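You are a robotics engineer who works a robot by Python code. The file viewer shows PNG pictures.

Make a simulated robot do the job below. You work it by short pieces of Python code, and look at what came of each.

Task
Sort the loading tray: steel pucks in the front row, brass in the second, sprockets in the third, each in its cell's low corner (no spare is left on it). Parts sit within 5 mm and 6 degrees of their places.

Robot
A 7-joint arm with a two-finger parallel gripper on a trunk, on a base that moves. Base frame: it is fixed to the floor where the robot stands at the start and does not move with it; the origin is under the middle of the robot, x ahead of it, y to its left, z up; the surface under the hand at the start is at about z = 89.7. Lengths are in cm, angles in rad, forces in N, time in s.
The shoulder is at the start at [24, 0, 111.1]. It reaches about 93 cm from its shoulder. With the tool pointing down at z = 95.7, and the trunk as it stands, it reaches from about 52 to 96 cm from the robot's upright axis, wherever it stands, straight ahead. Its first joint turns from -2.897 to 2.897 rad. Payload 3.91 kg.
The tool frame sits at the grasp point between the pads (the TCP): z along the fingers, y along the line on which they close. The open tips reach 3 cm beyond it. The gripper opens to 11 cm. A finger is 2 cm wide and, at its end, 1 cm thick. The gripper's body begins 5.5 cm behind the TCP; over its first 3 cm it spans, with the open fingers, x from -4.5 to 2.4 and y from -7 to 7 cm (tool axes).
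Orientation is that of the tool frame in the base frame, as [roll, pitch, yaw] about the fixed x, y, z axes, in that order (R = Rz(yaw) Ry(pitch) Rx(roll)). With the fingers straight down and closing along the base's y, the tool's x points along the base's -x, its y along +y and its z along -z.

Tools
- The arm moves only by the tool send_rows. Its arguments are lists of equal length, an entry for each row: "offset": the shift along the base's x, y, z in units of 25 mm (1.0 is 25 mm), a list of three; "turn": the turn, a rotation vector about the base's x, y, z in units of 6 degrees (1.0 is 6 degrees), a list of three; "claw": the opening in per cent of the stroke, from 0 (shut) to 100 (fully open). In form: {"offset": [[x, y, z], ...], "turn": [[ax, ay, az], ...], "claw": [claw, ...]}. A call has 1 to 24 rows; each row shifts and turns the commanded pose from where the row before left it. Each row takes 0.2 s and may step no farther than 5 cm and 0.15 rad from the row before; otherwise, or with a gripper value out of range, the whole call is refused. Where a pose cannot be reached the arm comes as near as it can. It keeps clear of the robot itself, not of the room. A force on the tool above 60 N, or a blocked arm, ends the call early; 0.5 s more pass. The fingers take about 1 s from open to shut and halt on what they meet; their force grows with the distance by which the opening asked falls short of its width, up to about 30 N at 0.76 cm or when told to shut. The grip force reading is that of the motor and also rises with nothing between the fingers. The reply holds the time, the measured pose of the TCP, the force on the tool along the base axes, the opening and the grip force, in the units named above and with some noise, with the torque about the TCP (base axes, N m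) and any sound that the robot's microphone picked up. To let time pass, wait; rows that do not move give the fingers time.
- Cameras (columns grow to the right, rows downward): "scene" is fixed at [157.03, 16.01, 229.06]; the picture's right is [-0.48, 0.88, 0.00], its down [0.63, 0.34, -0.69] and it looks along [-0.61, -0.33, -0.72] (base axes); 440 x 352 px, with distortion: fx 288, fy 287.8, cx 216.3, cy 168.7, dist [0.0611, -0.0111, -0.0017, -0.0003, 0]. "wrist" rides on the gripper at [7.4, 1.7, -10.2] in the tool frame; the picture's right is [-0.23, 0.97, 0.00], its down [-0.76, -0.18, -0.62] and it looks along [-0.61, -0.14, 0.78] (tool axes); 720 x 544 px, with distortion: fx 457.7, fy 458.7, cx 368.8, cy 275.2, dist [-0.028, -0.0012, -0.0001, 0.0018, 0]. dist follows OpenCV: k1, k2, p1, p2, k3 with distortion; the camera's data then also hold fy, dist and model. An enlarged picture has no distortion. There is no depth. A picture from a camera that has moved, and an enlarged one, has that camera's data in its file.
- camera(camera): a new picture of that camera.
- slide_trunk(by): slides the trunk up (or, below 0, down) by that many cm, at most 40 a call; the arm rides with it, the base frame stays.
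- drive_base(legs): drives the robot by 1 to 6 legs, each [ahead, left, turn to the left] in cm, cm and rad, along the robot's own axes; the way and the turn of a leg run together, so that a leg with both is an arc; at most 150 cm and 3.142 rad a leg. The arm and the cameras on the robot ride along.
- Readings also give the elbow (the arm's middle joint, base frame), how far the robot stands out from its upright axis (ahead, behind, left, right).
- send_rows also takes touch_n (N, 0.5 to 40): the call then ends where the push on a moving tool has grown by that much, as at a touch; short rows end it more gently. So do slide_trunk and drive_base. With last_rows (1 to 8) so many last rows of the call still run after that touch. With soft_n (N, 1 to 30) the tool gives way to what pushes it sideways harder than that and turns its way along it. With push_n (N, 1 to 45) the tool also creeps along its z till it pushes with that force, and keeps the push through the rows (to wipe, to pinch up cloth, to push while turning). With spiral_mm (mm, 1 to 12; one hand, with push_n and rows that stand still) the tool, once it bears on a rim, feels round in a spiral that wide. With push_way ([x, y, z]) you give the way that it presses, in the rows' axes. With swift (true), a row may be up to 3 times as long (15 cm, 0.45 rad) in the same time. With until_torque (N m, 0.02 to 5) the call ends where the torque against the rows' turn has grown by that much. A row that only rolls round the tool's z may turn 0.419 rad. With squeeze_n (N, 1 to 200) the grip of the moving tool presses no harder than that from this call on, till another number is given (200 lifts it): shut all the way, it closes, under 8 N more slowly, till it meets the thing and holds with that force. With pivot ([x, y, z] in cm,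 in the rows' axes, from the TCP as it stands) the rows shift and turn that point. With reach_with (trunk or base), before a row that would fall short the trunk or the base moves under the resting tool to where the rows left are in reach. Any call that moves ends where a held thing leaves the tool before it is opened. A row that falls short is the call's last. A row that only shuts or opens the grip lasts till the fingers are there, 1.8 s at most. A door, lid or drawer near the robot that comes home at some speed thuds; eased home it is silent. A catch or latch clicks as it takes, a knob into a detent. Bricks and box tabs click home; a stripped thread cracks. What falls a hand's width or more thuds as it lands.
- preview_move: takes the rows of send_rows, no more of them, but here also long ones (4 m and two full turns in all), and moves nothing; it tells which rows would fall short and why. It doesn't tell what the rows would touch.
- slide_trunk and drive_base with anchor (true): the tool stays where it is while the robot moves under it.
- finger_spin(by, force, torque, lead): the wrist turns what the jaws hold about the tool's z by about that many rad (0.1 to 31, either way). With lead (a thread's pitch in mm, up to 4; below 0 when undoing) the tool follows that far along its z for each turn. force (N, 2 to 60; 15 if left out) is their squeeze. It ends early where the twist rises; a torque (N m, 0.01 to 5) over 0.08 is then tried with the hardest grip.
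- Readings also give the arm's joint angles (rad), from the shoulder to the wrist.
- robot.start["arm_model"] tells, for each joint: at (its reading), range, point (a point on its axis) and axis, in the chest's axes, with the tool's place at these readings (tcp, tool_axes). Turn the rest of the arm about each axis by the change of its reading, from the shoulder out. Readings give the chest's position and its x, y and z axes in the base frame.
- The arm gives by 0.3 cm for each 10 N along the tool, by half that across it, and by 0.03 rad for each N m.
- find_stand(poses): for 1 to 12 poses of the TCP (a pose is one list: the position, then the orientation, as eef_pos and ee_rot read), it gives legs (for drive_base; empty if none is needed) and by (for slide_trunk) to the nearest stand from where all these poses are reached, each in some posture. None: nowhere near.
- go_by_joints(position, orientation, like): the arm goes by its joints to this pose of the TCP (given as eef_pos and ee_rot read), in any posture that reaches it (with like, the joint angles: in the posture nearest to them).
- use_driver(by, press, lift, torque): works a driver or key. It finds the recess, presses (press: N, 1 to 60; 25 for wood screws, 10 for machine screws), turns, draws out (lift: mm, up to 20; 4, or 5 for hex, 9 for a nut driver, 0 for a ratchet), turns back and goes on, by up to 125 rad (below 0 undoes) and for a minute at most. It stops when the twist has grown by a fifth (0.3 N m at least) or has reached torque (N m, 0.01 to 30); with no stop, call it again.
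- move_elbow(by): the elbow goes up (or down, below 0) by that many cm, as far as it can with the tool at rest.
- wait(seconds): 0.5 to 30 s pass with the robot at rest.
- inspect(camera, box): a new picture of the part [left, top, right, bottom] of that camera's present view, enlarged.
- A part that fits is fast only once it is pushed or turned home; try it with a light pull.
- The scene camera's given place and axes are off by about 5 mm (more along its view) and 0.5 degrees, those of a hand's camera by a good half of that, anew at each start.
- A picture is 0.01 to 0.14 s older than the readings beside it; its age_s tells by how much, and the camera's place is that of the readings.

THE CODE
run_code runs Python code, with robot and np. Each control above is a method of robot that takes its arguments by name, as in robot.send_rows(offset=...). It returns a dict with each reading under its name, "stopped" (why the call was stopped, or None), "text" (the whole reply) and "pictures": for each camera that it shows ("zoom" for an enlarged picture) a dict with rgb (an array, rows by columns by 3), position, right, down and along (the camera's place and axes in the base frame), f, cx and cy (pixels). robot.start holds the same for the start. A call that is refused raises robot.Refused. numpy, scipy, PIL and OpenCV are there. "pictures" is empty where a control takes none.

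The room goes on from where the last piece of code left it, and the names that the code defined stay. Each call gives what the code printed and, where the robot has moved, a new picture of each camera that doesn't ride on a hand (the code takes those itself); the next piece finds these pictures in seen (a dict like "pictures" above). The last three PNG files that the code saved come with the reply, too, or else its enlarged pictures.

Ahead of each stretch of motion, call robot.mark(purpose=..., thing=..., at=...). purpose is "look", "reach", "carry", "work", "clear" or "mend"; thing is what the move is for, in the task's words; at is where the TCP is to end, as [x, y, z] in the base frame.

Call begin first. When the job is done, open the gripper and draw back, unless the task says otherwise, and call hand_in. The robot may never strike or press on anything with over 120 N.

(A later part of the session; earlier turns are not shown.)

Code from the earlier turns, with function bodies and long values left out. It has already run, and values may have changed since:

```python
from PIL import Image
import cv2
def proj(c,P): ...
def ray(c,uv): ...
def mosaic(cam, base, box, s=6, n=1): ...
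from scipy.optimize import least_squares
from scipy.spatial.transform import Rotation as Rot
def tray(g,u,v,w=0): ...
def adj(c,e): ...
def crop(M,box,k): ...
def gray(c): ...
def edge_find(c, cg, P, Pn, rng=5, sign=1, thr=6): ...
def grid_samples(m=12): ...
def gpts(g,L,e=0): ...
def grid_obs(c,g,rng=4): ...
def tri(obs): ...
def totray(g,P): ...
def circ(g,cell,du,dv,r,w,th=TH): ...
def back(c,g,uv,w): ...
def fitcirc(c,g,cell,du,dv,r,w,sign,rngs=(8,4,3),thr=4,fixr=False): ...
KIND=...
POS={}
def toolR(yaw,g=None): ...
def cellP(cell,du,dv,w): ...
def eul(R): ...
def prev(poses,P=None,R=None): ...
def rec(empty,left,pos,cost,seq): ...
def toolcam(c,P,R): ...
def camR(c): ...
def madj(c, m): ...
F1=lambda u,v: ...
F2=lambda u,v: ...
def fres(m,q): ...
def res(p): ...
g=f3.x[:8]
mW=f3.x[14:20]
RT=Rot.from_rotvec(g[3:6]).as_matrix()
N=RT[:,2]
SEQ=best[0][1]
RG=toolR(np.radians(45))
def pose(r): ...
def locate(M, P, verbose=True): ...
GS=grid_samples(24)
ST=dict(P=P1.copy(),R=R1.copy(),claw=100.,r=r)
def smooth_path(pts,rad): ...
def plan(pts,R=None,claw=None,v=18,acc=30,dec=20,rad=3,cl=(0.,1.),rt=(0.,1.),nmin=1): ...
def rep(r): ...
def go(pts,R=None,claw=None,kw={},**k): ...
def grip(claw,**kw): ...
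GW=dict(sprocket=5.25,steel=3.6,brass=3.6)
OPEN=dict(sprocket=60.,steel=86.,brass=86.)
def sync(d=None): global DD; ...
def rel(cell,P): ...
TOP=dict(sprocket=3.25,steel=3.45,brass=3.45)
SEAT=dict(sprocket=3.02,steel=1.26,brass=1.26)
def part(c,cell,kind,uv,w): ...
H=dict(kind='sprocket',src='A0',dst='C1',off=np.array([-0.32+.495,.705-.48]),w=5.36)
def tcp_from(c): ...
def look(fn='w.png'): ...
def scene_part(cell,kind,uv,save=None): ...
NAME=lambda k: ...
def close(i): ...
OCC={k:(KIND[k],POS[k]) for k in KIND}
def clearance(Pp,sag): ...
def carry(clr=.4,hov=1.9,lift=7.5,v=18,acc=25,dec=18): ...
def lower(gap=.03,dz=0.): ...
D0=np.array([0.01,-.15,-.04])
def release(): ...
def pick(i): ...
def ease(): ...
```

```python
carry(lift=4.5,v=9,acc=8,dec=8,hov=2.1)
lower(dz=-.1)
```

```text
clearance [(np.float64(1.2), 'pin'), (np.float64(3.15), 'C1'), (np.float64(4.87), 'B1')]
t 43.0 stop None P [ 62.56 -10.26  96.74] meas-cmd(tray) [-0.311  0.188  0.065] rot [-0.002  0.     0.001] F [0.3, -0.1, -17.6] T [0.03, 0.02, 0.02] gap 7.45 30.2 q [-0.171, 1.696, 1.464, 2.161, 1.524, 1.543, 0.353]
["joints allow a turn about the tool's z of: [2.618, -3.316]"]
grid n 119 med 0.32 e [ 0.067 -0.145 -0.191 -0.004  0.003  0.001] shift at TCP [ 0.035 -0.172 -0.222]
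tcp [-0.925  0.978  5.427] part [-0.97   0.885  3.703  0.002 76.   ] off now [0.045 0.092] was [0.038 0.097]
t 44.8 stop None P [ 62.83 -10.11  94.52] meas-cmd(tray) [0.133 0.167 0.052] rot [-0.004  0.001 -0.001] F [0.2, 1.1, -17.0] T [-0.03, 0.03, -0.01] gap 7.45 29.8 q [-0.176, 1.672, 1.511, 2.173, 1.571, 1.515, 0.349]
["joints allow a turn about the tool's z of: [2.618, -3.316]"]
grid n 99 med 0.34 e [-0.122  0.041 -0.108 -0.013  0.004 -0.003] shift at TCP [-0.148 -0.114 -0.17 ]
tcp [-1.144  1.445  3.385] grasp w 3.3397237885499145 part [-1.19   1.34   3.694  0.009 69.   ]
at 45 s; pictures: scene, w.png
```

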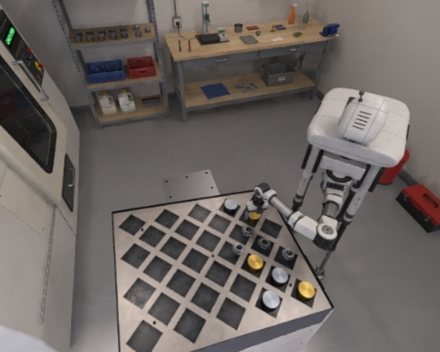

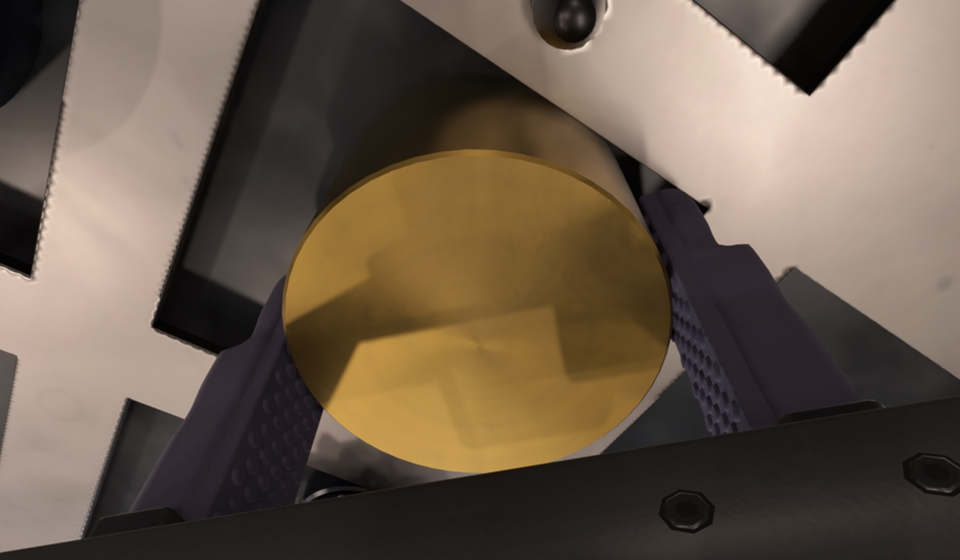

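```python
r=go([ST['P']-N*.18],v=1,acc=5,dec=5)
release();pick(3)
print('B0',scene_part('B0','brass',(-1.25,1.25)),'A0',scene_part('A0','steel',(-1.25,1.25),'z.png'))
```

```text
t 45.4 stop None P [ 62.66 -10.18  94.46] meas-cmd(tray) [-0.083 -0.02   0.035] rot [-0.004  0.001  0.   ] F [-0.6, -0.2, -12.6] T [-0.18, 0.06, 0.02] gap 7.45 30.1 q [-0.175, 1.672, 1.511, 2.173, 1.571, 1.515, 0.346]
["joints allow a turn about the tool's z of: [2.618, -3.316]"]
t 47.4 stop None P [ 62.67 -10.13  94.42] meas-cmd(tray) [-0.076  0.033 -0.001] rot [-0.003  0.    -0.001] F [-0.1, -0.5, -0.5] T [0.0, -0.03, -0.01] gap 9.46 0.0 q [-0.176, 1.672, 1.515, 2.173, 1.571, 1.513, 0.349]
['mean force: [0.11, 0.33, -3.06]', "joints allow a turn about the tool's z of: [2.618, -3.316]"]
t 49.9 stop None P [ 63.49 -23.92  99.86] meas-cmd(tray) [0.021 0.057 0.127] rot [-0.003  0.    -0.001] F [0.3, 0.6, -0.2] T [-0.03, 0.01, -0.03] gap 9.46 0.1 q [0.194, 1.754, 1.499, 1.717, 1.491, 1.559, 0.431]
["joints allow a turn about the tool's z of: [2.443, -3.491]"]
grid n 143 med 0.32 e [-0.    -0.209 -0.104 -0.002  0.003 -0.001] shift at TCP [-0.022 -0.239 -0.128]
on the way in: tcp [0.007 0.105 7.242] part [-0.115  0.103  3.74   0.008 86.   ] planned [-0.064  0.097]
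t 51.4 stop None P [ 63.86 -24.24  95.71] meas-cmd(tray) [ 0.084  0.096 -0.121] rot [-0.003  0.    -0.001] F [0.0, 0.2, 0.1] T [0.0, -0.01, -0.03] gap 9.46 0.0 q [0.199, 1.702, 1.552, 1.723, 1.55, 1.515, 0.426]
["joints allow a turn about the tool's z of: [2.443, -3.491]"]
t 52.8 stop None P [ 63.83 -24.22  95.71] meas-cmd(tray) [ 0.055  0.116 -0.117] rot [0.001 0.    0.001] F [-2.3, 3.3, 0.1] T [-0.04, -0.29, 0.1] gap 7.51 29.8 q [0.202, 1.703, 1.553, 1.721, 1.55, 1.518, 0.426]
['mean force: [-0.61, 1.41, 0.05]', "joints allow a turn about the tool's z of: [2.443, -3.491]"]
grid n 85 med 0.54 e [ 0.062 -0.018 -0.095 -0.001 -0.001 -0.003] shift at TCP [ 0.076 -0.05  -0.094]
gripped: tcp [-0.105  0.157  3.217] part [-0.122  0.113  3.74   0.007 64.   ]
B0 [-1.192  1.277  3.723  0.038 57.   ] A0 [-1.4    1.18   3.598  0.031 14.   ]
at 53 s; pictures: scene, w.png, z.png
```

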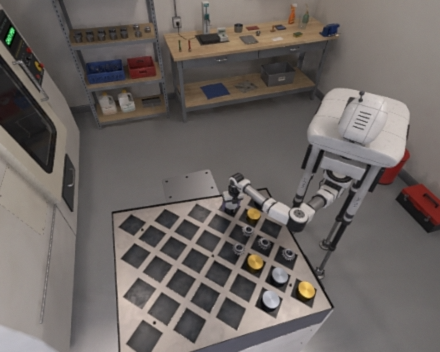

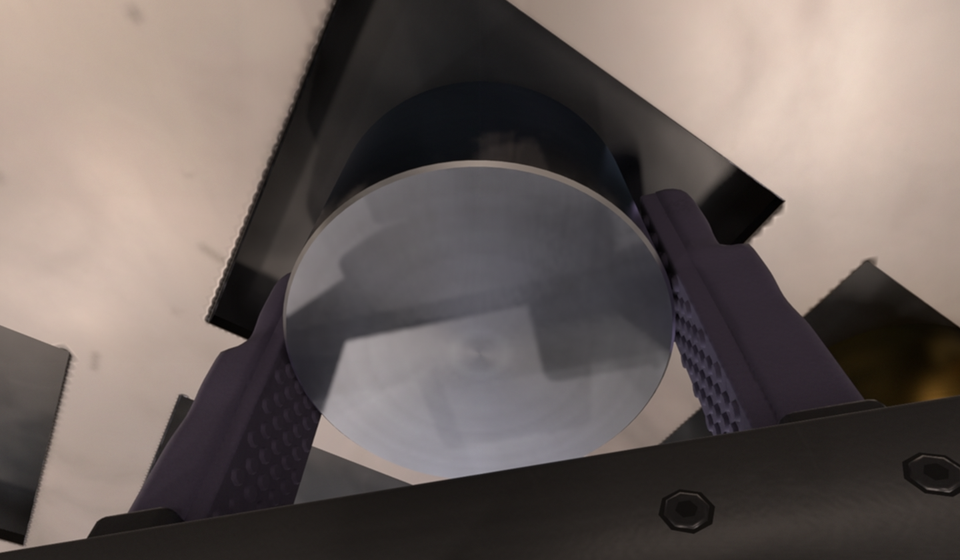

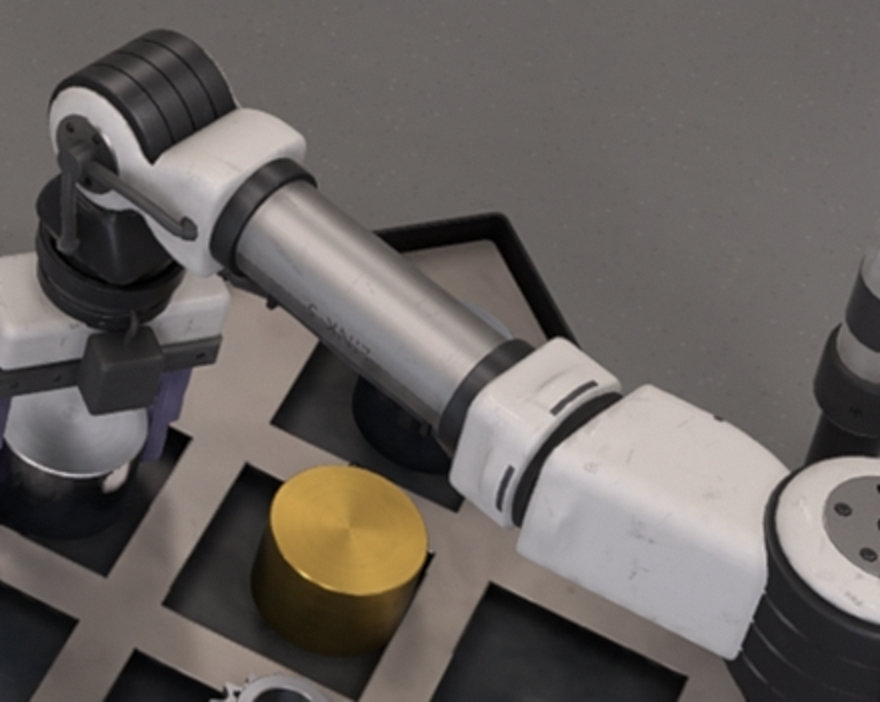

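```python
ease()
carry(lift=6.7,v=11,acc=8,dec=8,hov=2.1)
lower(dz=-.25)
```

```text
t 54.3 stop None P [ 63.68 -24.44  96.24] meas-cmd(tray) [-0.061 -0.203 -0.544] rot [ 0.002 -0.     0.   ] F [-1.2, -0.7, -17.1] T [0.04, 0.02, -0.01] gap 7.51 29.8 q [0.206, 1.709, 1.546, 1.716, 1.539, 1.522, 0.426]
["joints allow a turn about the tool's z of: [2.443, -3.491]"]
grid n 85 med 0.41 e [-0.001 -0.043 -0.057 -0.004  0.001 -0.001] shift at TCP [-0.007 -0.094 -0.076]
eased: tcp [-0.123 -0.002  3.51 ] part [-0.14  -0.045  3.737  0.006 65.   ] off [0.016 0.044] was [0.016 0.044]
clearance [(np.float64(1.74), 'B0'), (np.float64(3.07), 'C1'), (np.float64(3.15), 'pin')]
t 59.9 stop None P [62.86  2.58 96.18] meas-cmd(tray) [0.059 0.19  0.729] rot [ 0.002 -0.     0.   ] F [0.2, -0.5, -17.6] T [0.04, -0.01, -0.01] gap 7.51 29.8 q [-0.571, 1.639, 1.407, 2.45, 1.508, 1.566, 0.464]
["joints allow a turn about the tool's z of: [2.443, -3.491]"]
grid n 83 med 0.42 e [ 0.278  0.505  0.002 -0.039  0.019 -0.005] shift at TCP [ 0.11   0.099 -0.241]
tcp [-0.696  1.269  5.86 ] part [-0.663  1.278  3.759  0.011 47.   ] off now [-0.032 -0.009] was [0.016 0.044]
t 62.0 stop None P [62.54  2.37 93.33] meas-cmd(tray) [-0.086 -0.086  0.259] rot [ 0.002 -0.003  0.   ] F [3.9, 1.5, -16.1] T [0.05, -0.07, -0.02] gap 7.51 30.0 q [-0.559, 1.595, 1.487, 2.464, 1.604, 1.552, 0.445]
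["joints allow a turn about the tool's z of: [2.443, -3.491]"]
grid n 70 med 0.24 e [ 0.218  0.018  0.326 -0.006  0.023 -0.003] shift at TCP [ 0.003 -0.058  0.148]
tcp [-1.259  1.085  3.533] grasp w 3.2174128088279677 part [-1.264  1.036  3.721  0.008 50.   ]
at 62 s; pictures: scene, w.png
```

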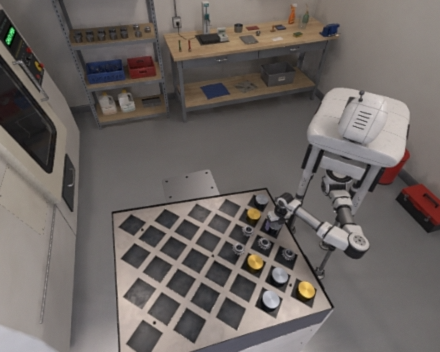

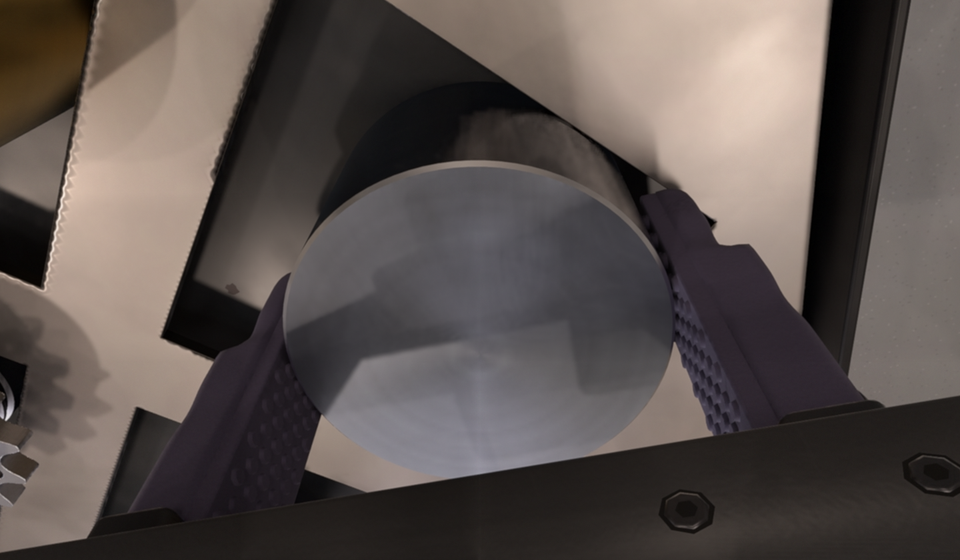

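```python
E0=np.array([.02,-.16,-.09,-.002,.002,0])
def locate(M,P,verbose=True):
    c0=madj(M,mW);gray(c0);e=E0.copy()
    for rng,fs in((26,6),(12,3),(6,1.5),(5,1.5)):
        o=grid_obs(adj(c0,e),g,rng)
        def rs(e):
            q=((proj(adj(c0,e),gpts(g,o[0]))-o[1])*o[2]).sum(1)
            return np.r_[np.sign(q)*fs*np.sqrt(np.log1p((q/fs)**2))/4,(e-E0)[:3]/.15,(e-E0)[3:]/.0025]
        ff=least_squares(rs,e,x_scale=[1,1,1,.05,.05,.05]);e=ff.x
    d=e[:3]+np.cross(e[3:],P-c0['position'])
    if verbose:print('grid n',len(o[0]),'med',(4*np.median(abs(ff.fun))).round(2),'e',e)
    return adj(c0,e),d
def relook():
    k=H['kind'];c,d=look();sync(d);t=rel(H['dst'],ST['P'])
    p=part(c,H['dst'],k,t[:2]-H['off'],TOP[k]+t[2]-H['w']);print('d',d,'tcp',t,'grasp w',H['w'],'part',p);H['t']=t;H['p']=p;return c
c=relook()
im=c['rgb'].copy();o=grid_obs(c,g,5)
for p in proj(c,gpts(g,GS)):
    if abs(p).max()<3000: cv2.circle(im,tuple(np.round(p).astype(int)),2,(255,0,0),-1)
for p in o[1]: cv2.circle(im,tuple(np.round(p).astype(int)),1,(0,255,0),-1)
Image.fromarray(im).save('ov.png')
print(scene_part('A1','steel',(-1.25,1.1),'z.png'))
```

```text
grid n 66 med 0.28 e [ 0.033 -0.118 -0.065 -0.002  0.002  0.001]
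d [ 0.066 -0.093  0.08 ] tcp [-1.277  1.035  3.293] grasp w 3.2174128088279677 part [-1.283  1.005  3.75   0.003 53.   ]
[-1.256  1.035  3.771  0.008 36.   ]
at 62 s; pictures: w.png, ov.png, z.png
```

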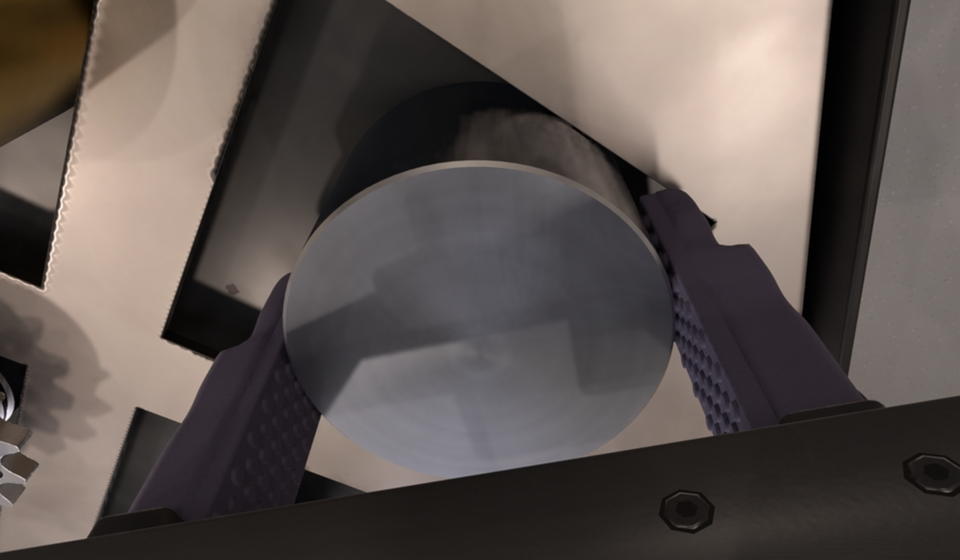

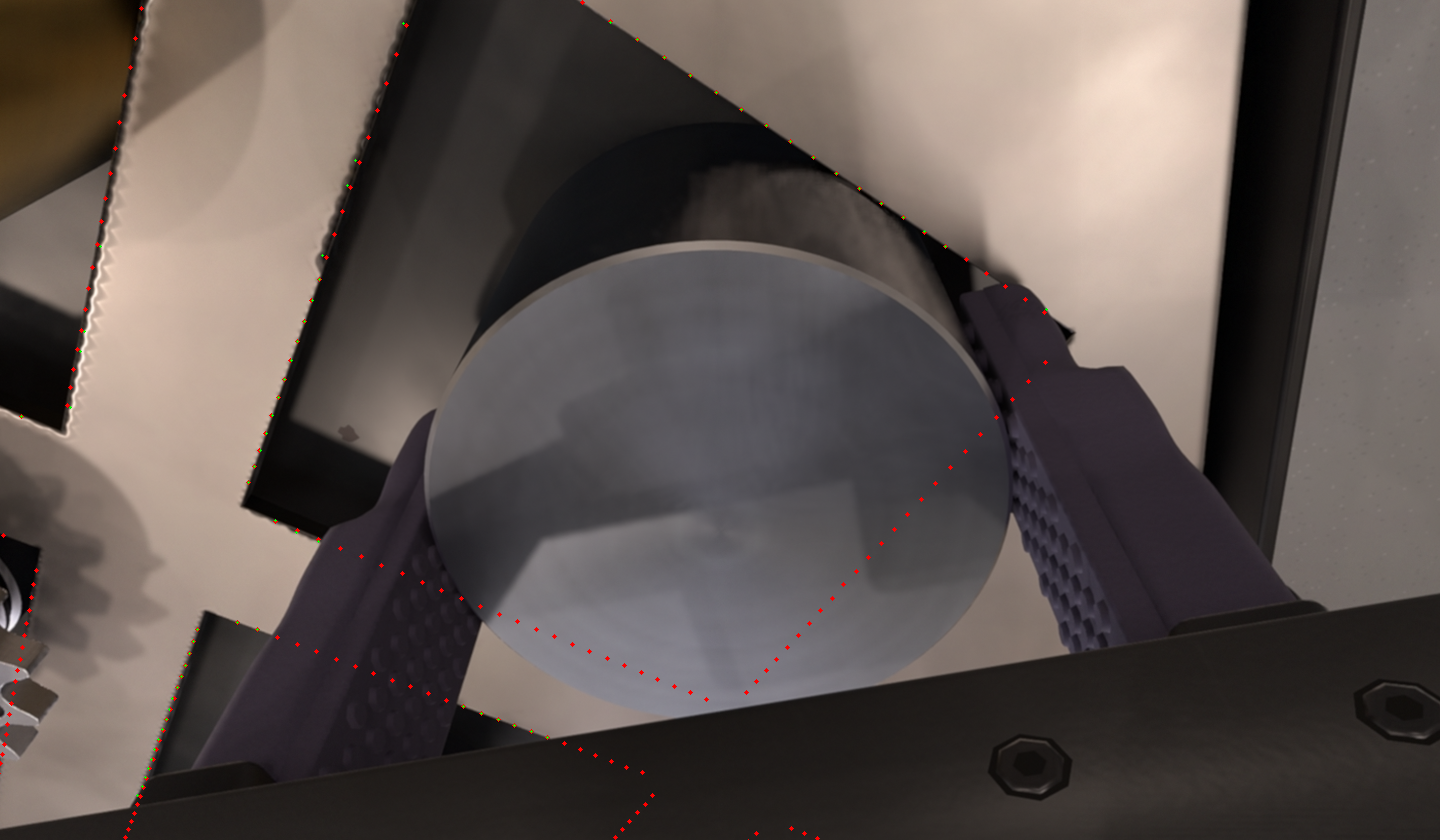

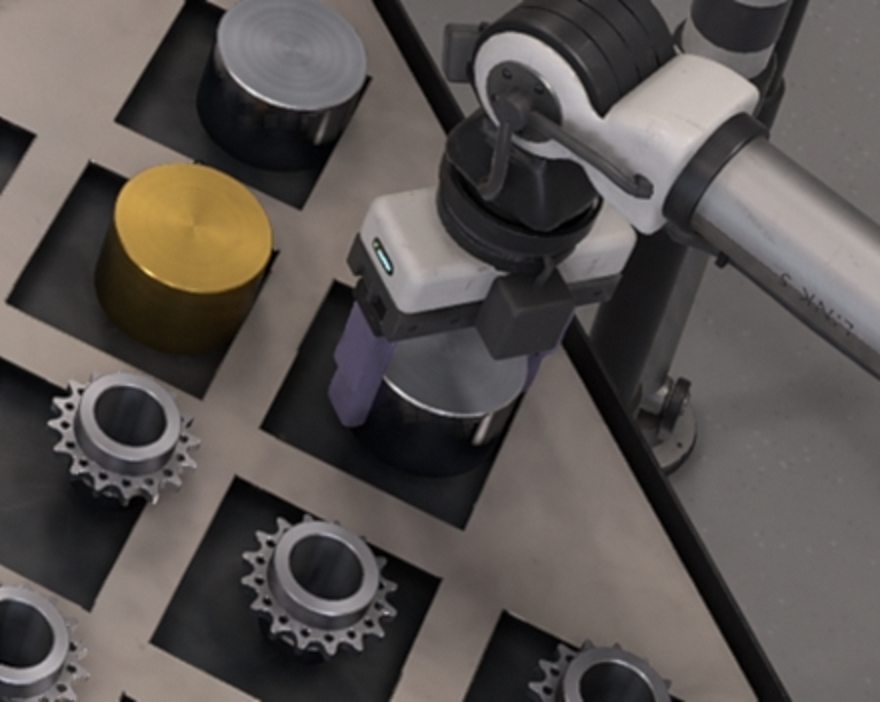

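```python
r=go([ST['P']+RT@[.03,.2,-.05],ST['P']+RT@[.03,.24,-.28]],v=1,acc=5,dec=3,rad=.1)
c=relook()
```

```text
t 62.9 stop None P [62.58  2.59 93.38] meas-cmd(tray) [-0.056  0.075  0.279] rot [ 0.001 -0.001  0.003] F [2.1, 1.1, -6.6] T [-0.36, -0.19, 0.06] gap 7.51 29.9 q [-0.565, 1.595, 1.489, 2.464, 1.604, 1.55, 0.449]
["joints allow a turn about the tool's z of: [2.443, -3.491]"]
grid n 65 med 0.57 e [ 0.067 -0.187 -0.136 -0.002  0.002  0.001]
d [ 0.04  -0.187 -0.056] tcp [-1.268  1.169  3.217] grasp w 3.2174128088279677 part [-1.275  1.138  3.751  0.002 51.   ]
at 63 s; pictures: scene, w.png
```

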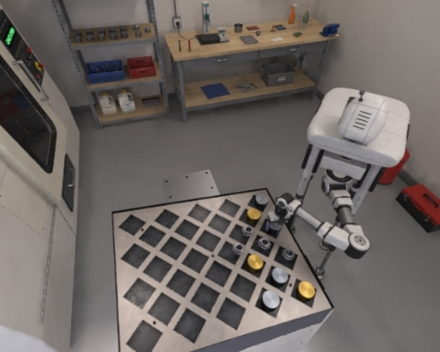

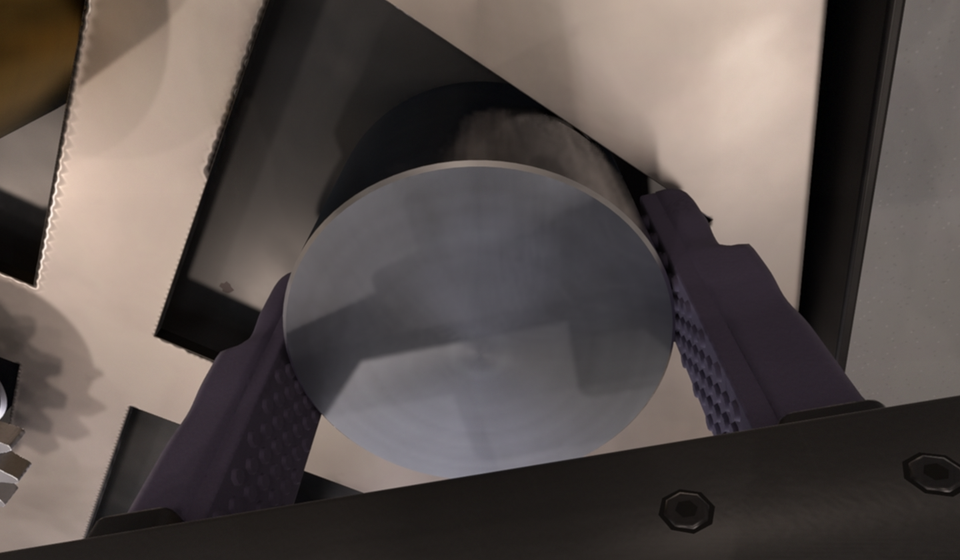

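```python
release();pick(4)
carry(lift=7.5,hov=2.1)
lower(dz=-.05)
print('C0',scene_part('C0','sprocket',(-3,3),'z.png'),'A1',scene_part('A1','steel',(-1.25,1.25)))
```

```text
t 64.3 stop None P [62.55  2.57 93.4 ] meas-cmd(tray) [-0.062  0.16   0.096] rot [ 0.001 -0.004 -0.002] F [0.2, 0.0, -0.7] T [0.02, 0.01, 0.04] gap 9.45 0.0 q [-0.565, 1.595, 1.491, 2.464, 1.604, 1.548, 0.452]
['mean force: [0.37, 0.43, -3.59]', "joints allow a turn about the tool's z of: [2.443, -3.491]"]
t 66.7 stop None P [75.87  1.94 98.24] meas-cmd(tray) [-0.163 -0.093 -0.28 ] rot [-0.002 -0.007  0.   ] F [0.4, 0.6, 0.4] T [0.01, 0.0, 0.01] gap 6.46 0.0 q [-0.564, 1.618, 1.398, 2.08, 1.531, 1.602, 0.833]
["joints allow a turn about the tool's z of: [2.094, -3.84]"]
grid n 207 med 0.5 e [ 0.074 -0.263 -0.108 -0.002  0.003  0.001]
on the way in: tcp [-0.429  0.3    6.865] part [-0.323  0.35   1.651  0.009 79.   ] planned [-0.378  0.369]
t 68.3 stop None P [76.11  1.94 96.61] meas-cmd(tray) [-0.119  0.068  0.031] rot [-0.002 -0.004  0.   ] F [-0.9, 0.8, 1.5] T [0.06, 0.08, 0.01] gap 6.52 0.3 q [-0.562, 1.602, 1.431, 2.08, 1.562, 1.583, 0.834]
["joints allow a turn about the tool's z of: [2.094, -3.84]"]
t 69.7 stop None P [76.08  1.95 96.61] meas-cmd(tray) [-0.148  0.078  0.035] rot [-0.002 -0.004 -0.002] F [-0.6, 1.0, 2.4] T [0.08, 0.02, 0.03] gap 4.51 30.3 q [-0.562, 1.602, 1.431, 2.079, 1.559, 1.585, 0.834]
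['mean force: [-1.03, 1.11, 2.56]', "joints allow a turn about the tool's z of: [2.094, -3.84]"]
grid n 173 med 0.55 e [ 0.023 -0.159 -0.042 -0.002  0.004  0.001]
gripped: tcp [-0.415  0.392  5.266] part [-0.381  0.383  1.625  0.005 90.   ]
clearance [(np.float64(1.8), 'C1'), (np.float64(2.21), 'B0'), (np.float64(4.24), 'pin')]
t 73.1 stop None P [ 60.89 -21.58  99.31] meas-cmd(tray) [-0.008 -0.096 -0.157] rot [-0.004 -0.005 -0.002] F [1.0, -0.3, -3.4] T [-0.02, 0.04, 0.0] gap 4.51 29.4 q [0.15, 1.759, 1.494, 1.85, 1.489, 1.548, 0.344]
["joints allow a turn about the tool's z of: [2.618, -3.316]"]
grid n 221 med 0.61 e [ 0.014 -0.104  0.041 -0.002  0.001 -0.001]
tcp [-2.625  2.486  7.336] part [-2.542  2.501  1.689  0.002 70.   ] off now [-0.083 -0.015] was [-0.035  0.009]
t 74.9 stop None P [ 60.7  -21.19  97.35] meas-cmd(tray) [0.057 0.119 0.098] rot [-0.004 -0.005 -0.002] F [-0.6, 0.2, -1.5] T [0.02, 0.02, -0.01] gap 4.51 30.1 q [0.141, 1.726, 1.517, 1.878, 1.525, 1.531, 0.326]
["joints allow a turn about the tool's z of: [2.618, -3.316]"]
grid n 161 med 0.55 e [ 0.065 -0.273 -0.092 -0.003  0.001  0.001]
tcp [-3.016  3.057  5.267] grasp w 5.265959619413433 part [-2.975  3.04   1.629  0.004 80.   ]
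C0 [-3.006  3.028  1.611  0.009 75.   ] A1 [-1.128  1.227  3.735  0.011 62.   ]
at 75 s; pictures: scene, w.png, z.png
```

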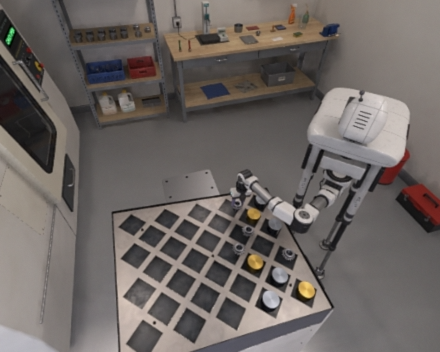

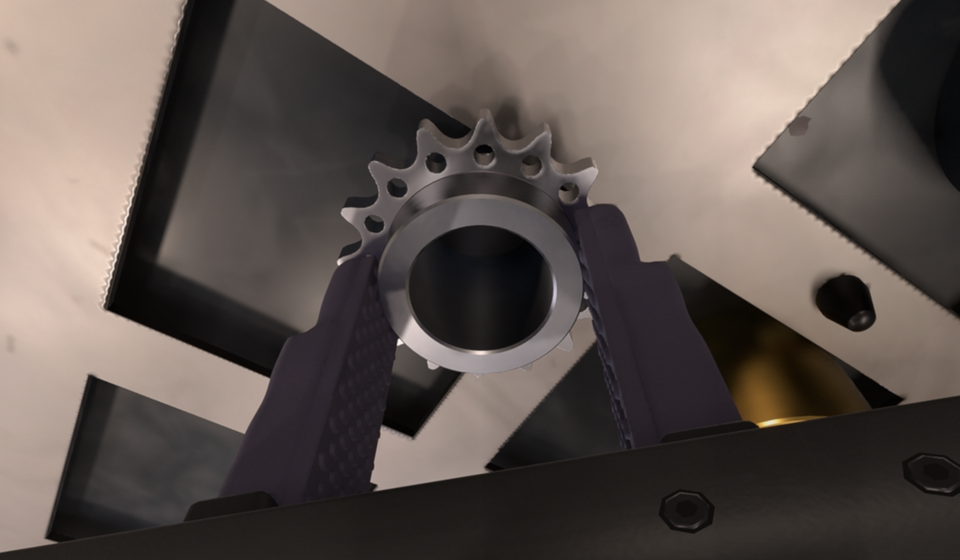

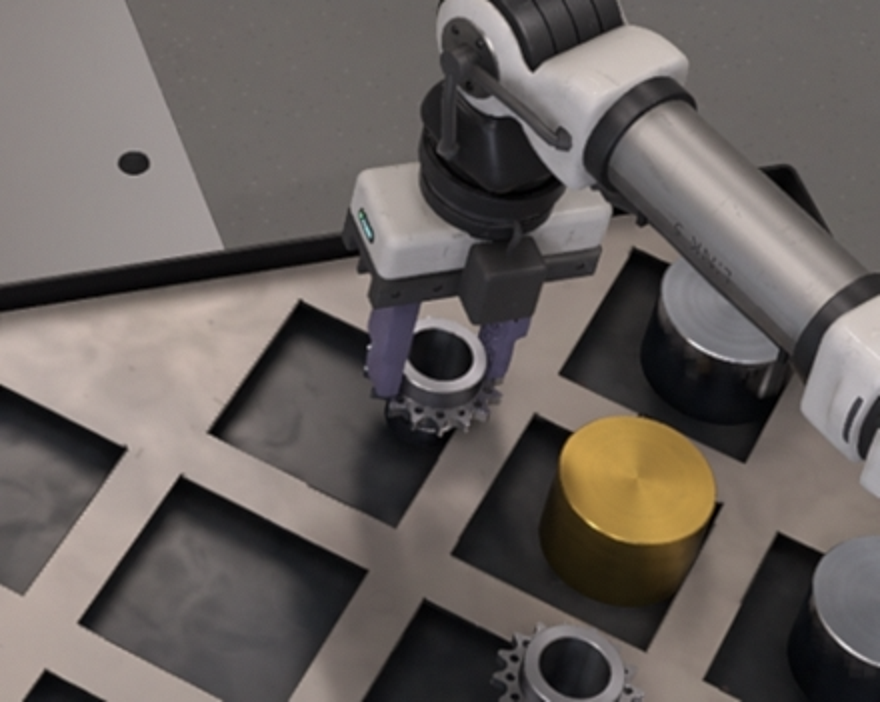

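```python
GW['sprocket']=5.38
release();pick(5)
print('x offset',H['off'].sum()/2**.5)
if abs(H['off'].sum()/2**.5)<.2:
    ease()
    carry(lift=4.2,v=9,acc=8,dec=8,hov=2.1)
    lower(dz=-.3)
    print('B1',scene_part('B1','brass',(-1.25,1.25),'z.png'),'C0',scene_part('C0','sprocket',(-3,3)))
```

```text
t 75.7 stop None P [ 60.7  -21.19  97.35] meas-cmd(tray) [-0.     0.036  0.047] rot [-0.004 -0.005 -0.002] F [-0.5, 0.0, 0.5] T [-0.01, 0.01, 0.0] gap 6.62 0.1 q [0.141, 1.726, 1.518, 1.878, 1.527, 1.531, 0.326]
['mean force: [-0.16, -0.23, -0.31]', "joints allow a turn about the tool's z of: [2.618, -3.316]"]
t 79.1 stop None P [88.84  2.32 99.55] meas-cmd(tray) [-0.274  0.382 -0.059] rot [ 0.005 -0.006 -0.004] F [-0.4, 0.3, 0.4] T [-0.01, -0.01, 0.04] gap 9.33 0.0 q [-0.456, 1.665, 1.436, 1.632, 1.52, 1.587, 1.171]
["joints allow a turn about the tool's z of: [1.745, -4.189]"]
grid n 197 med 0.44 e [ 0.046 -0.06  -0.123 -0.001  0.003 -0.001]
on the way in: tcp [-0.211  0.379  7.133] part [-0.117  0.186  3.696  0.003 80.   ] planned [-0.121  0.156]
t 80.4 stop None P [89.58  1.61 95.68] meas-cmd(tray) [ 0.124 -0.015 -0.095] rot [ 0.003 -0.005 -0.004] F [0.2, -0.1, -0.4] T [-0.03, 0.04, 0.01] gap 9.33 0.0 q [-0.442, 1.62, 1.491, 1.623, 1.571, 1.534, 1.173]
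["joints allow a turn about the tool's z of: [1.745, -4.189]"]
t 81.6 stop None P [89.28  1.62 95.77] meas-cmd(tray) [-0.167 -0.013  0.021] rot [ 0.003 -0.002 -0.004] F [-2.5, 1.5, 0.3] T [0.27, 0.32, 0.04] gap 7.48 30.0 q [-0.442, 1.618, 1.492, 1.623, 1.569, 1.536, 1.173]
['mean force: [-2.21, 1.08, 0.26]', "joints allow a turn about the tool's z of: [1.745, -4.189]"]
grid n 109 med 0.23 e [-0.082 -0.181 -0.021 -0.002  0.002  0.001]
gripped: tcp [-0.109  0.183  3.159] part [-0.071  0.17   3.712  0.004 60.   ]
x offset -0.017965178995274285
t 83.3 stop None P [89.52  1.82 96.07] meas-cmd(tray) [ 0.09   0.163 -0.574] rot [-0.002 -0.005 -0.007] F [0.3, -0.2, -18.6] T [0.07, 0.0, 0.01] gap 7.48 30.2 q [-0.45, 1.623, 1.484, 1.63, 1.564, 1.538, 1.173]
["joints allow a turn about the tool's z of: [1.745, -4.189]"]
grid n 112 med 0.36 e [ 0.126 -0.218 -0.166 -0.002  0.003 -0.001]
eased: tcp [-0.009  0.288  3.52 ] part [ 0.029  0.268  3.712  0.008 57.   ] off [-0.038  0.02 ] was [-0.038  0.012]
clearance [(np.float64(2.78), 'D1'), (np.float64(3.54), 'C1'), (np.float64(5.01), 'A2')]
t 87.0 stop None P [75.69  2.4  97.17] meas-cmd(tray) [ 0.089 -0.045  0.654] rot [-0.002 -0.006 -0.007] F [1.1, 0.6, -18.4] T [0.07, 0.03, 0.02] gap 7.48 30.4 q [-0.581, 1.627, 1.426, 2.105, 1.536, 1.573, 0.827]
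["joints allow a turn about the tool's z of: [2.094, -3.84]"]
grid n 130 med 0.44 e [ 0.068 -0.185 -0.01  -0.002  0.002  0.001]
tcp [-0.869  0.801  5.847] part [-0.826  0.791  3.717  0.004 65.   ] off now [-0.043  0.01 ] was [-0.038  0.012]
t 88.9 stop None P [75.42  2.49 94.4 ] meas-cmd(tray) [-0.041 -0.08   0.336] rot [-0.    -0.007 -0.007] F [1.7, -0.3, -13.8] T [0.17, 0.1, -0.02] gap 7.48 29.8 q [-0.588, 1.597, 1.484, 2.122, 1.59, 1.539, 0.822]
["joints allow a turn about the tool's z of: [2.094, -3.84]"]
grid n 111 med 0.42 e [ 0.024 -0.195 -0.022 -0.002  0.003  0.   ]
tcp [-1.269  1.189  3.267] grasp w 3.15922592987283 part [-1.236  1.172  3.71   0.005 47.   ]
B1 [-1.283  1.112  3.764  0.023 33.   ] C0 [-3.009  3.     1.63   0.006 81.   ]
at 89 s; pictures: scene, w.png, z.png
```

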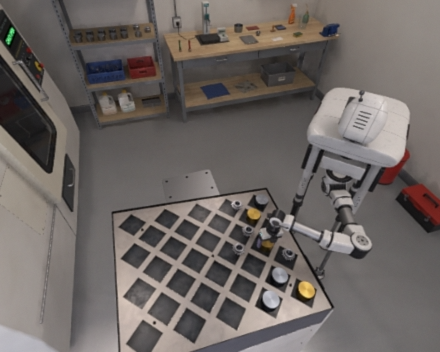

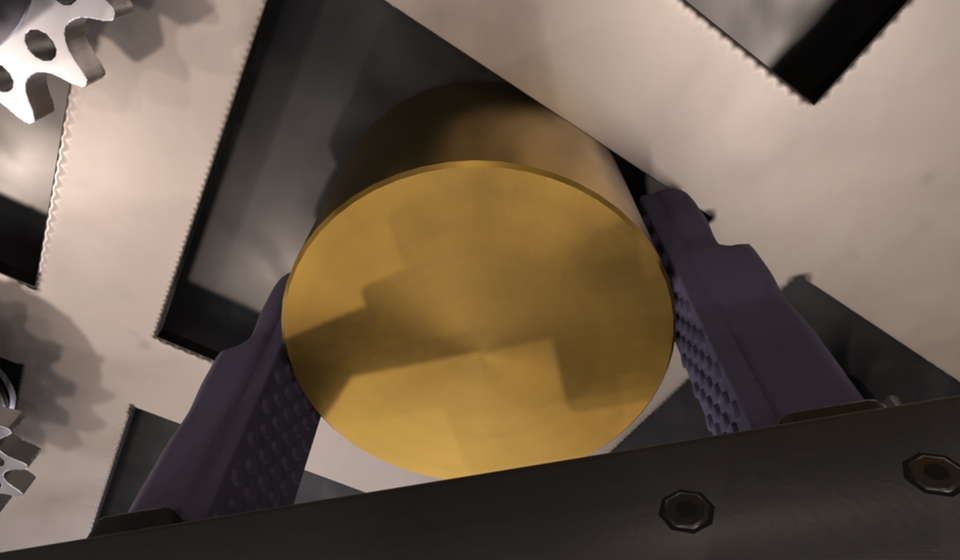

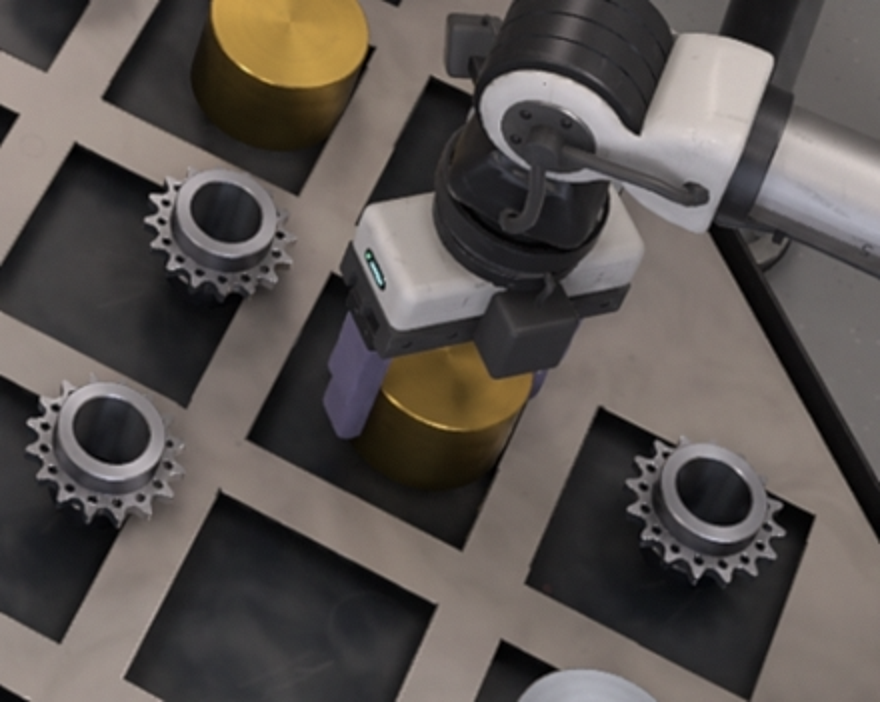

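```python
GW['steel']=GW['brass']=3.32
release()
ST['R']=Rot.from_rotvec([0,-.003,-.004]).as_matrix()@RG
pick(6)
carry(lift=7.0,hov=2.1)
lower(dz=-.08)
print('C2',scene_part('C2','sprocket',(-3,3),'z.png'),'B1',scene_part('B1','brass',(-1.25,1.25)))
```

```text
t 91.2 stop None P [75.4   2.49 94.4 ] meas-cmd(tray) [-0.065 -0.029 -0.07 ] rot [-0.    -0.007 -0.007] F [-0.2, 0.0, -0.1] T [0.01, 0.02, 0.02] gap 9.45 0.0 q [-0.588, 1.597, 1.485, 2.119, 1.59, 1.539, 0.824]
['mean force: [0.87, -0.2, -3.09]', "joints allow a turn about the tool's z of: [2.094, -3.84]"]
t 93.4 stop None P [75.23 15.25 97.13] meas-cmd(tray) [ 0.123  0.256 -0.163] rot [ 0.001 -0.005 -0.003] F [-0.2, 0.9, -0.6] T [-0.01, -0.01, 0.0] gap 6.57 0.0 q [-0.953, 1.567, 1.386, 2.25, 1.52, 1.607, 1.056]
["joints allow a turn about the tool's z of: [1.92, -4.014]"]
grid n 159 med 0.59 e [ 0.035 -0.09  -0.152 -0.002  0.002  0.   ]
on the way in: tcp [-1.258  0.717  6.963] part [-1.304  0.437  1.62   0.007 79.   ] planned [-1.296  0.485]
t 94.4 stop None P [75.09 14.92 95.51] meas-cmd(tray) [-0.149  0.118  0.032] rot [-0.    -0.004 -0.001] F [-0.5, -0.9, -0.7] T [0.01, 0.02, 0.0] gap 6.57 0.1 q [-0.949, 1.55, 1.424, 2.255, 1.557, 1.588, 1.047]
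["joints allow a turn about the tool's z of: [1.92, -4.014]"]
t 95.6 stop None P [75.11 14.89 95.52] meas-cmd(tray) [-0.129  0.087  0.038] rot [-0.001 -0.002  0.   ] F [0.0, -0.1, 0.2] T [-0.01, 0.01, 0.0] gap 4.52 30.1 q [-0.948, 1.552, 1.424, 2.253, 1.555, 1.588, 1.047]
['mean force: [0.2, -0.36, -0.01]', "joints allow a turn about the tool's z of: [1.92, -4.014]"]
grid n 135 med 0.47 e [ 0.072 -0.087 -0.17  -0.002  0.002  0.   ]
gripped: tcp [-1.371  0.526  5.378] part [-1.332  0.524  1.62   0.005 90.   ]
clearance [(np.float64(2.01), 'B2'), (np.float64(2.06), 'B1'), (np.float64(5.0), 'D1')]
t 98.1 stop None P [86.73  4.36 99.39] meas-cmd(tray) [ 0.164 -0.037 -0.137] rot [-0.001 -0.002  0.   ] F [0.6, 0.0, -2.6] T [-0.02, 0.0, 0.01] gap 4.52 29.8 q [-0.538, 1.653, 1.424, 1.745, 1.517, 1.587, 1.136]
["joints allow a turn about the tool's z of: [1.745, -4.189]"]
grid n 246 med 0.52 e [ 0.055 -0.114  0.01  -0.001  0.002 -0.001]
tcp [-2.436  2.594  7.394] part [-2.398  2.588  1.625  0.006 90.   ] off now [-0.038  0.006] was [-0.039  0.002]
t 99.9 stop None P [86.22  4.52 97.47] meas-cmd(tray) [-0.138 -0.084  0.195] rot [-0.002 -0.004  0.   ] F [-0.7, 0.3, -2.6] T [0.01, 0.03, -0.02] gap 4.52 30.4 q [-0.553, 1.628, 1.442, 1.778, 1.541, 1.573, 1.122]
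["joints allow a turn about the tool's z of: [1.745, -4.189]"]
grid n 175 med 0.46 e [ 0.039 -0.217 -0.16  -0.002  0.002 -0.001]
tcp [-3.119  2.984  5.455] grasp w 5.378480780065522 part [-3.077  2.981  1.622  0.005 90.   ]
C2 [-3.102  3.021  1.598  0.01  56.   ] B1 [-1.241  1.087  3.653  0.025 28.   ]
at 100 s; pictures: scene, w.png, z.png
```

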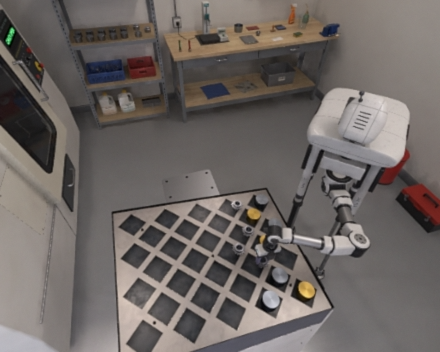

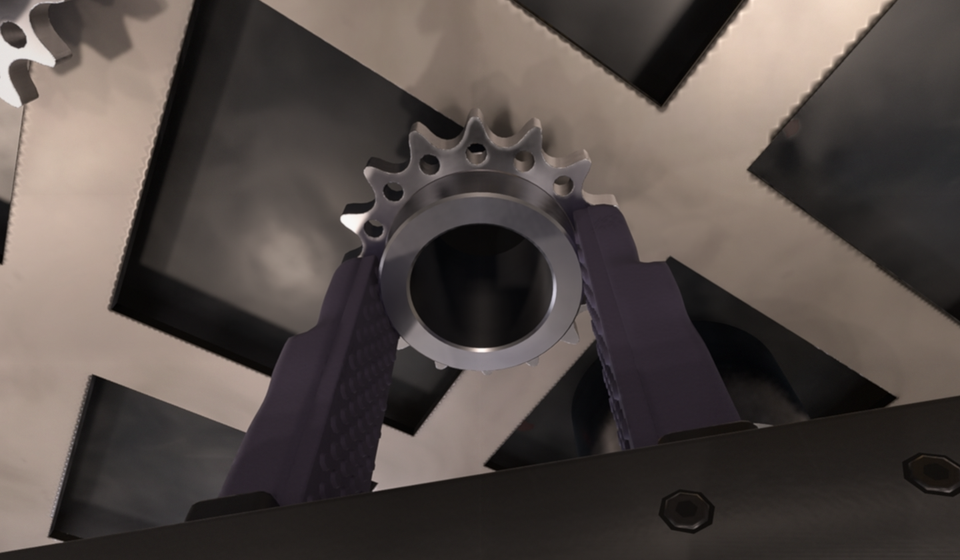

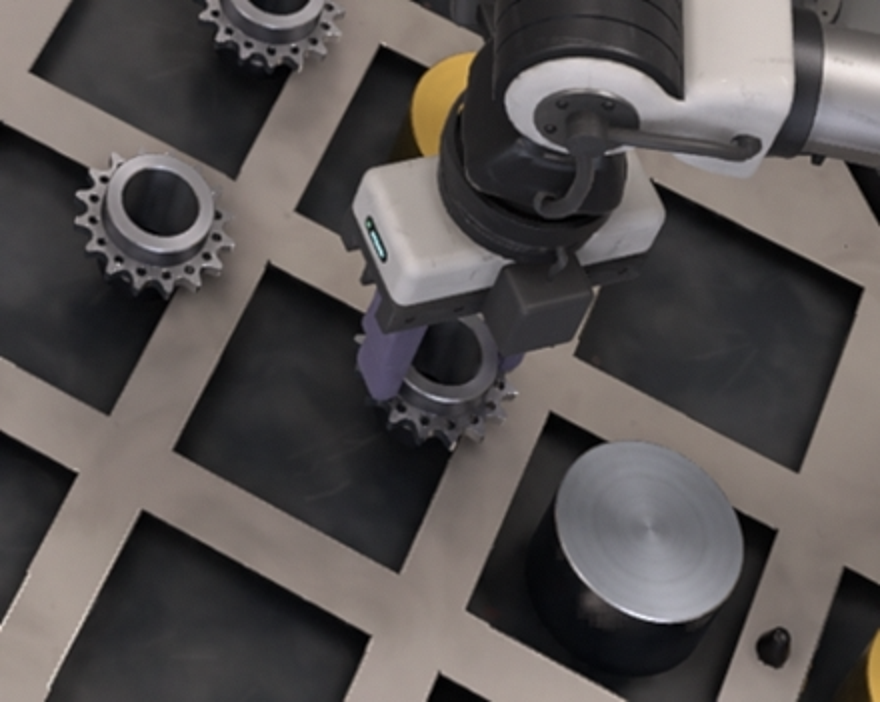

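```python
release();pick(7)
print('x offset',H['off'].sum()/2**.5)
if abs(H['off'].sum()/2**.5)<.2:
    ease()
    carry(lift=4.2,v=9,acc=8,dec=8,hov=2.1)
    lower(dz=-.35)
    print('A2',scene_part('A2','steel',(-1.25,1.25),'z.png'),'C2',scene_part('C2','sprocket',(-3,3)))
```

```text
t 100.7 stop None P [86.21  4.51 97.45] meas-cmd(tray) [-0.058 -0.08   0.019] rot [-0.002 -0.004  0.   ] F [-1.3, -1.7, -0.2] T [0.01, 0.0, 0.02] gap 6.62 0.1 q [-0.553, 1.628, 1.442, 1.778, 1.543, 1.571, 1.121]
['mean force: [-0.12, 0.1, -1.44]', "joints allow a turn about the tool's z of: [1.745, -4.189]"]
t 102.7 stop None P [89.06 15.01 98.59] meas-cmd(tray) [-0.146  0.3    0.079] rot [-0.002 -0.005  0.   ] F [0.1, -0.2, -0.4] T [0.02, -0.01, 0.01] gap 9.51 0.1 q [-0.752, 1.621, 1.414, 1.756, 1.52, 1.593, 1.342]
["joints allow a turn about the tool's z of: [1.571, -4.363]"]
grid n 189 med 0.63 e [ 0.017 -0.191 -0.165 -0.002  0.004 -0.001]
on the way in: tcp [-0.054  0.228  7.164] part [-0.098  0.051  3.746  0.008 79.   ] planned [-0.016  0.073]
t 104.0 stop None P [89.51 14.43 94.76] meas-cmd(tray) [0.053 0.081 0.069] rot [-0.002 -0.004  0.   ] F [-0.1, 0.0, -0.5] T [0.01, 0.0, 0.0] gap 9.51 0.1 q [-0.742, 1.578, 1.473, 1.754, 1.576, 1.543, 1.339]
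["joints allow a turn about the tool's z of: [1.571, -4.363]"]
t 105.2 stop None P [89.47 14.47 94.74] meas-cmd(tray) [0.012 0.122 0.056] rot [ 0.002 -0.     0.   ] F [-3.1, 4.7, 0.8] T [-0.4, -0.08, -0.01] gap 7.48 29.4 q [-0.74, 1.578, 1.475, 1.752, 1.574, 1.546, 1.34]
['mean force: [-1.32, 1.6, 0.19]', "joints allow a turn about the tool's z of: [1.571, -4.363]"]
grid n 125 med 0.75 e [-0.017 -0.113 -0.169 -0.002  0.003  0.   ]
gripped: tcp [-0.004  0.161  3.285] part [-0.06   0.06   3.758  0.005 68.   ]
x offset 0.11122786907472212
t 106.8 stop None P [89.43 14.56 95.08] meas-cmd(tray) [-0.092  0.073 -0.561] rot [0.003 0.001 0.   ] F [-0.9, -0.6, -17.8] T [0.07, 0.04, -0.01] gap 7.48 29.5 q [-0.744, 1.585, 1.468, 1.758, 1.566, 1.552, 1.337]
["joints allow a turn about the tool's z of: [1.571, -4.363]"]
grid n 126 med 0.88 e [ 0.012 -0.164 -0.216 -0.002  0.003 -0.   ]
eased: tcp [-0.043  0.14   3.633] part [-0.099  0.048  3.763  0.003 68.   ] off [0.056 0.092] was [0.057 0.101]
clearance [(np.float64(1.8), 'pin'), (np.float64(2.71), 'C2'), (np.float64(5.18), 'B1')]
t 110.9 stop None P [75.69 15.19 96.33] meas-cmd(tray) [ 0.019 -0.209  0.813] rot [ 0.002 -0.     0.   ] F [-0.3, -0.1, -17.3] T [0.06, 0.01, 0.01] gap 7.48 30.2 q [-0.951, 1.576, 1.408, 2.236, 1.527, 1.588, 1.066]
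["joints allow a turn about the tool's z of: [1.92, -4.014]"]
grid n 86 med 0.49 e [ 0.046 -0.089 -0.205 -0.002  0.002  0.   ]
tcp [-0.718  0.863  6.124] part [-0.769  0.779  3.769  0.003 64.   ] off now [0.052 0.085] was [0.057 0.101]
t 112.8 stop None P [75.52 15.52 93.26] meas-cmd(tray) [-0.035  0.035  0.259] rot [ 0.001 -0.001  0.   ] F [2.2, -1.2, -7.4] T [-0.04, 0.13, 0.01] gap 7.48 29.9 q [-0.967, 1.541, 1.48, 2.253, 1.597, 1.552, 1.07]
["joints allow a turn about the tool's z of: [1.92, -4.014]"]
grid n 59 med 0.16 e [-0.012 -0.086 -0.091 -0.002  0.002  0.   ]
tcp [-1.193  1.352  3.279] grasp w 3.285418857865894 part [-1.253  1.241  3.749  0.004 50.   ]
A2 [-1.291  1.239  3.877  0.015 23.   ] C2 [-3.076  2.963  1.629  0.021 90.   ]
at 113 s; pictures: scene, w.png, z.png
```

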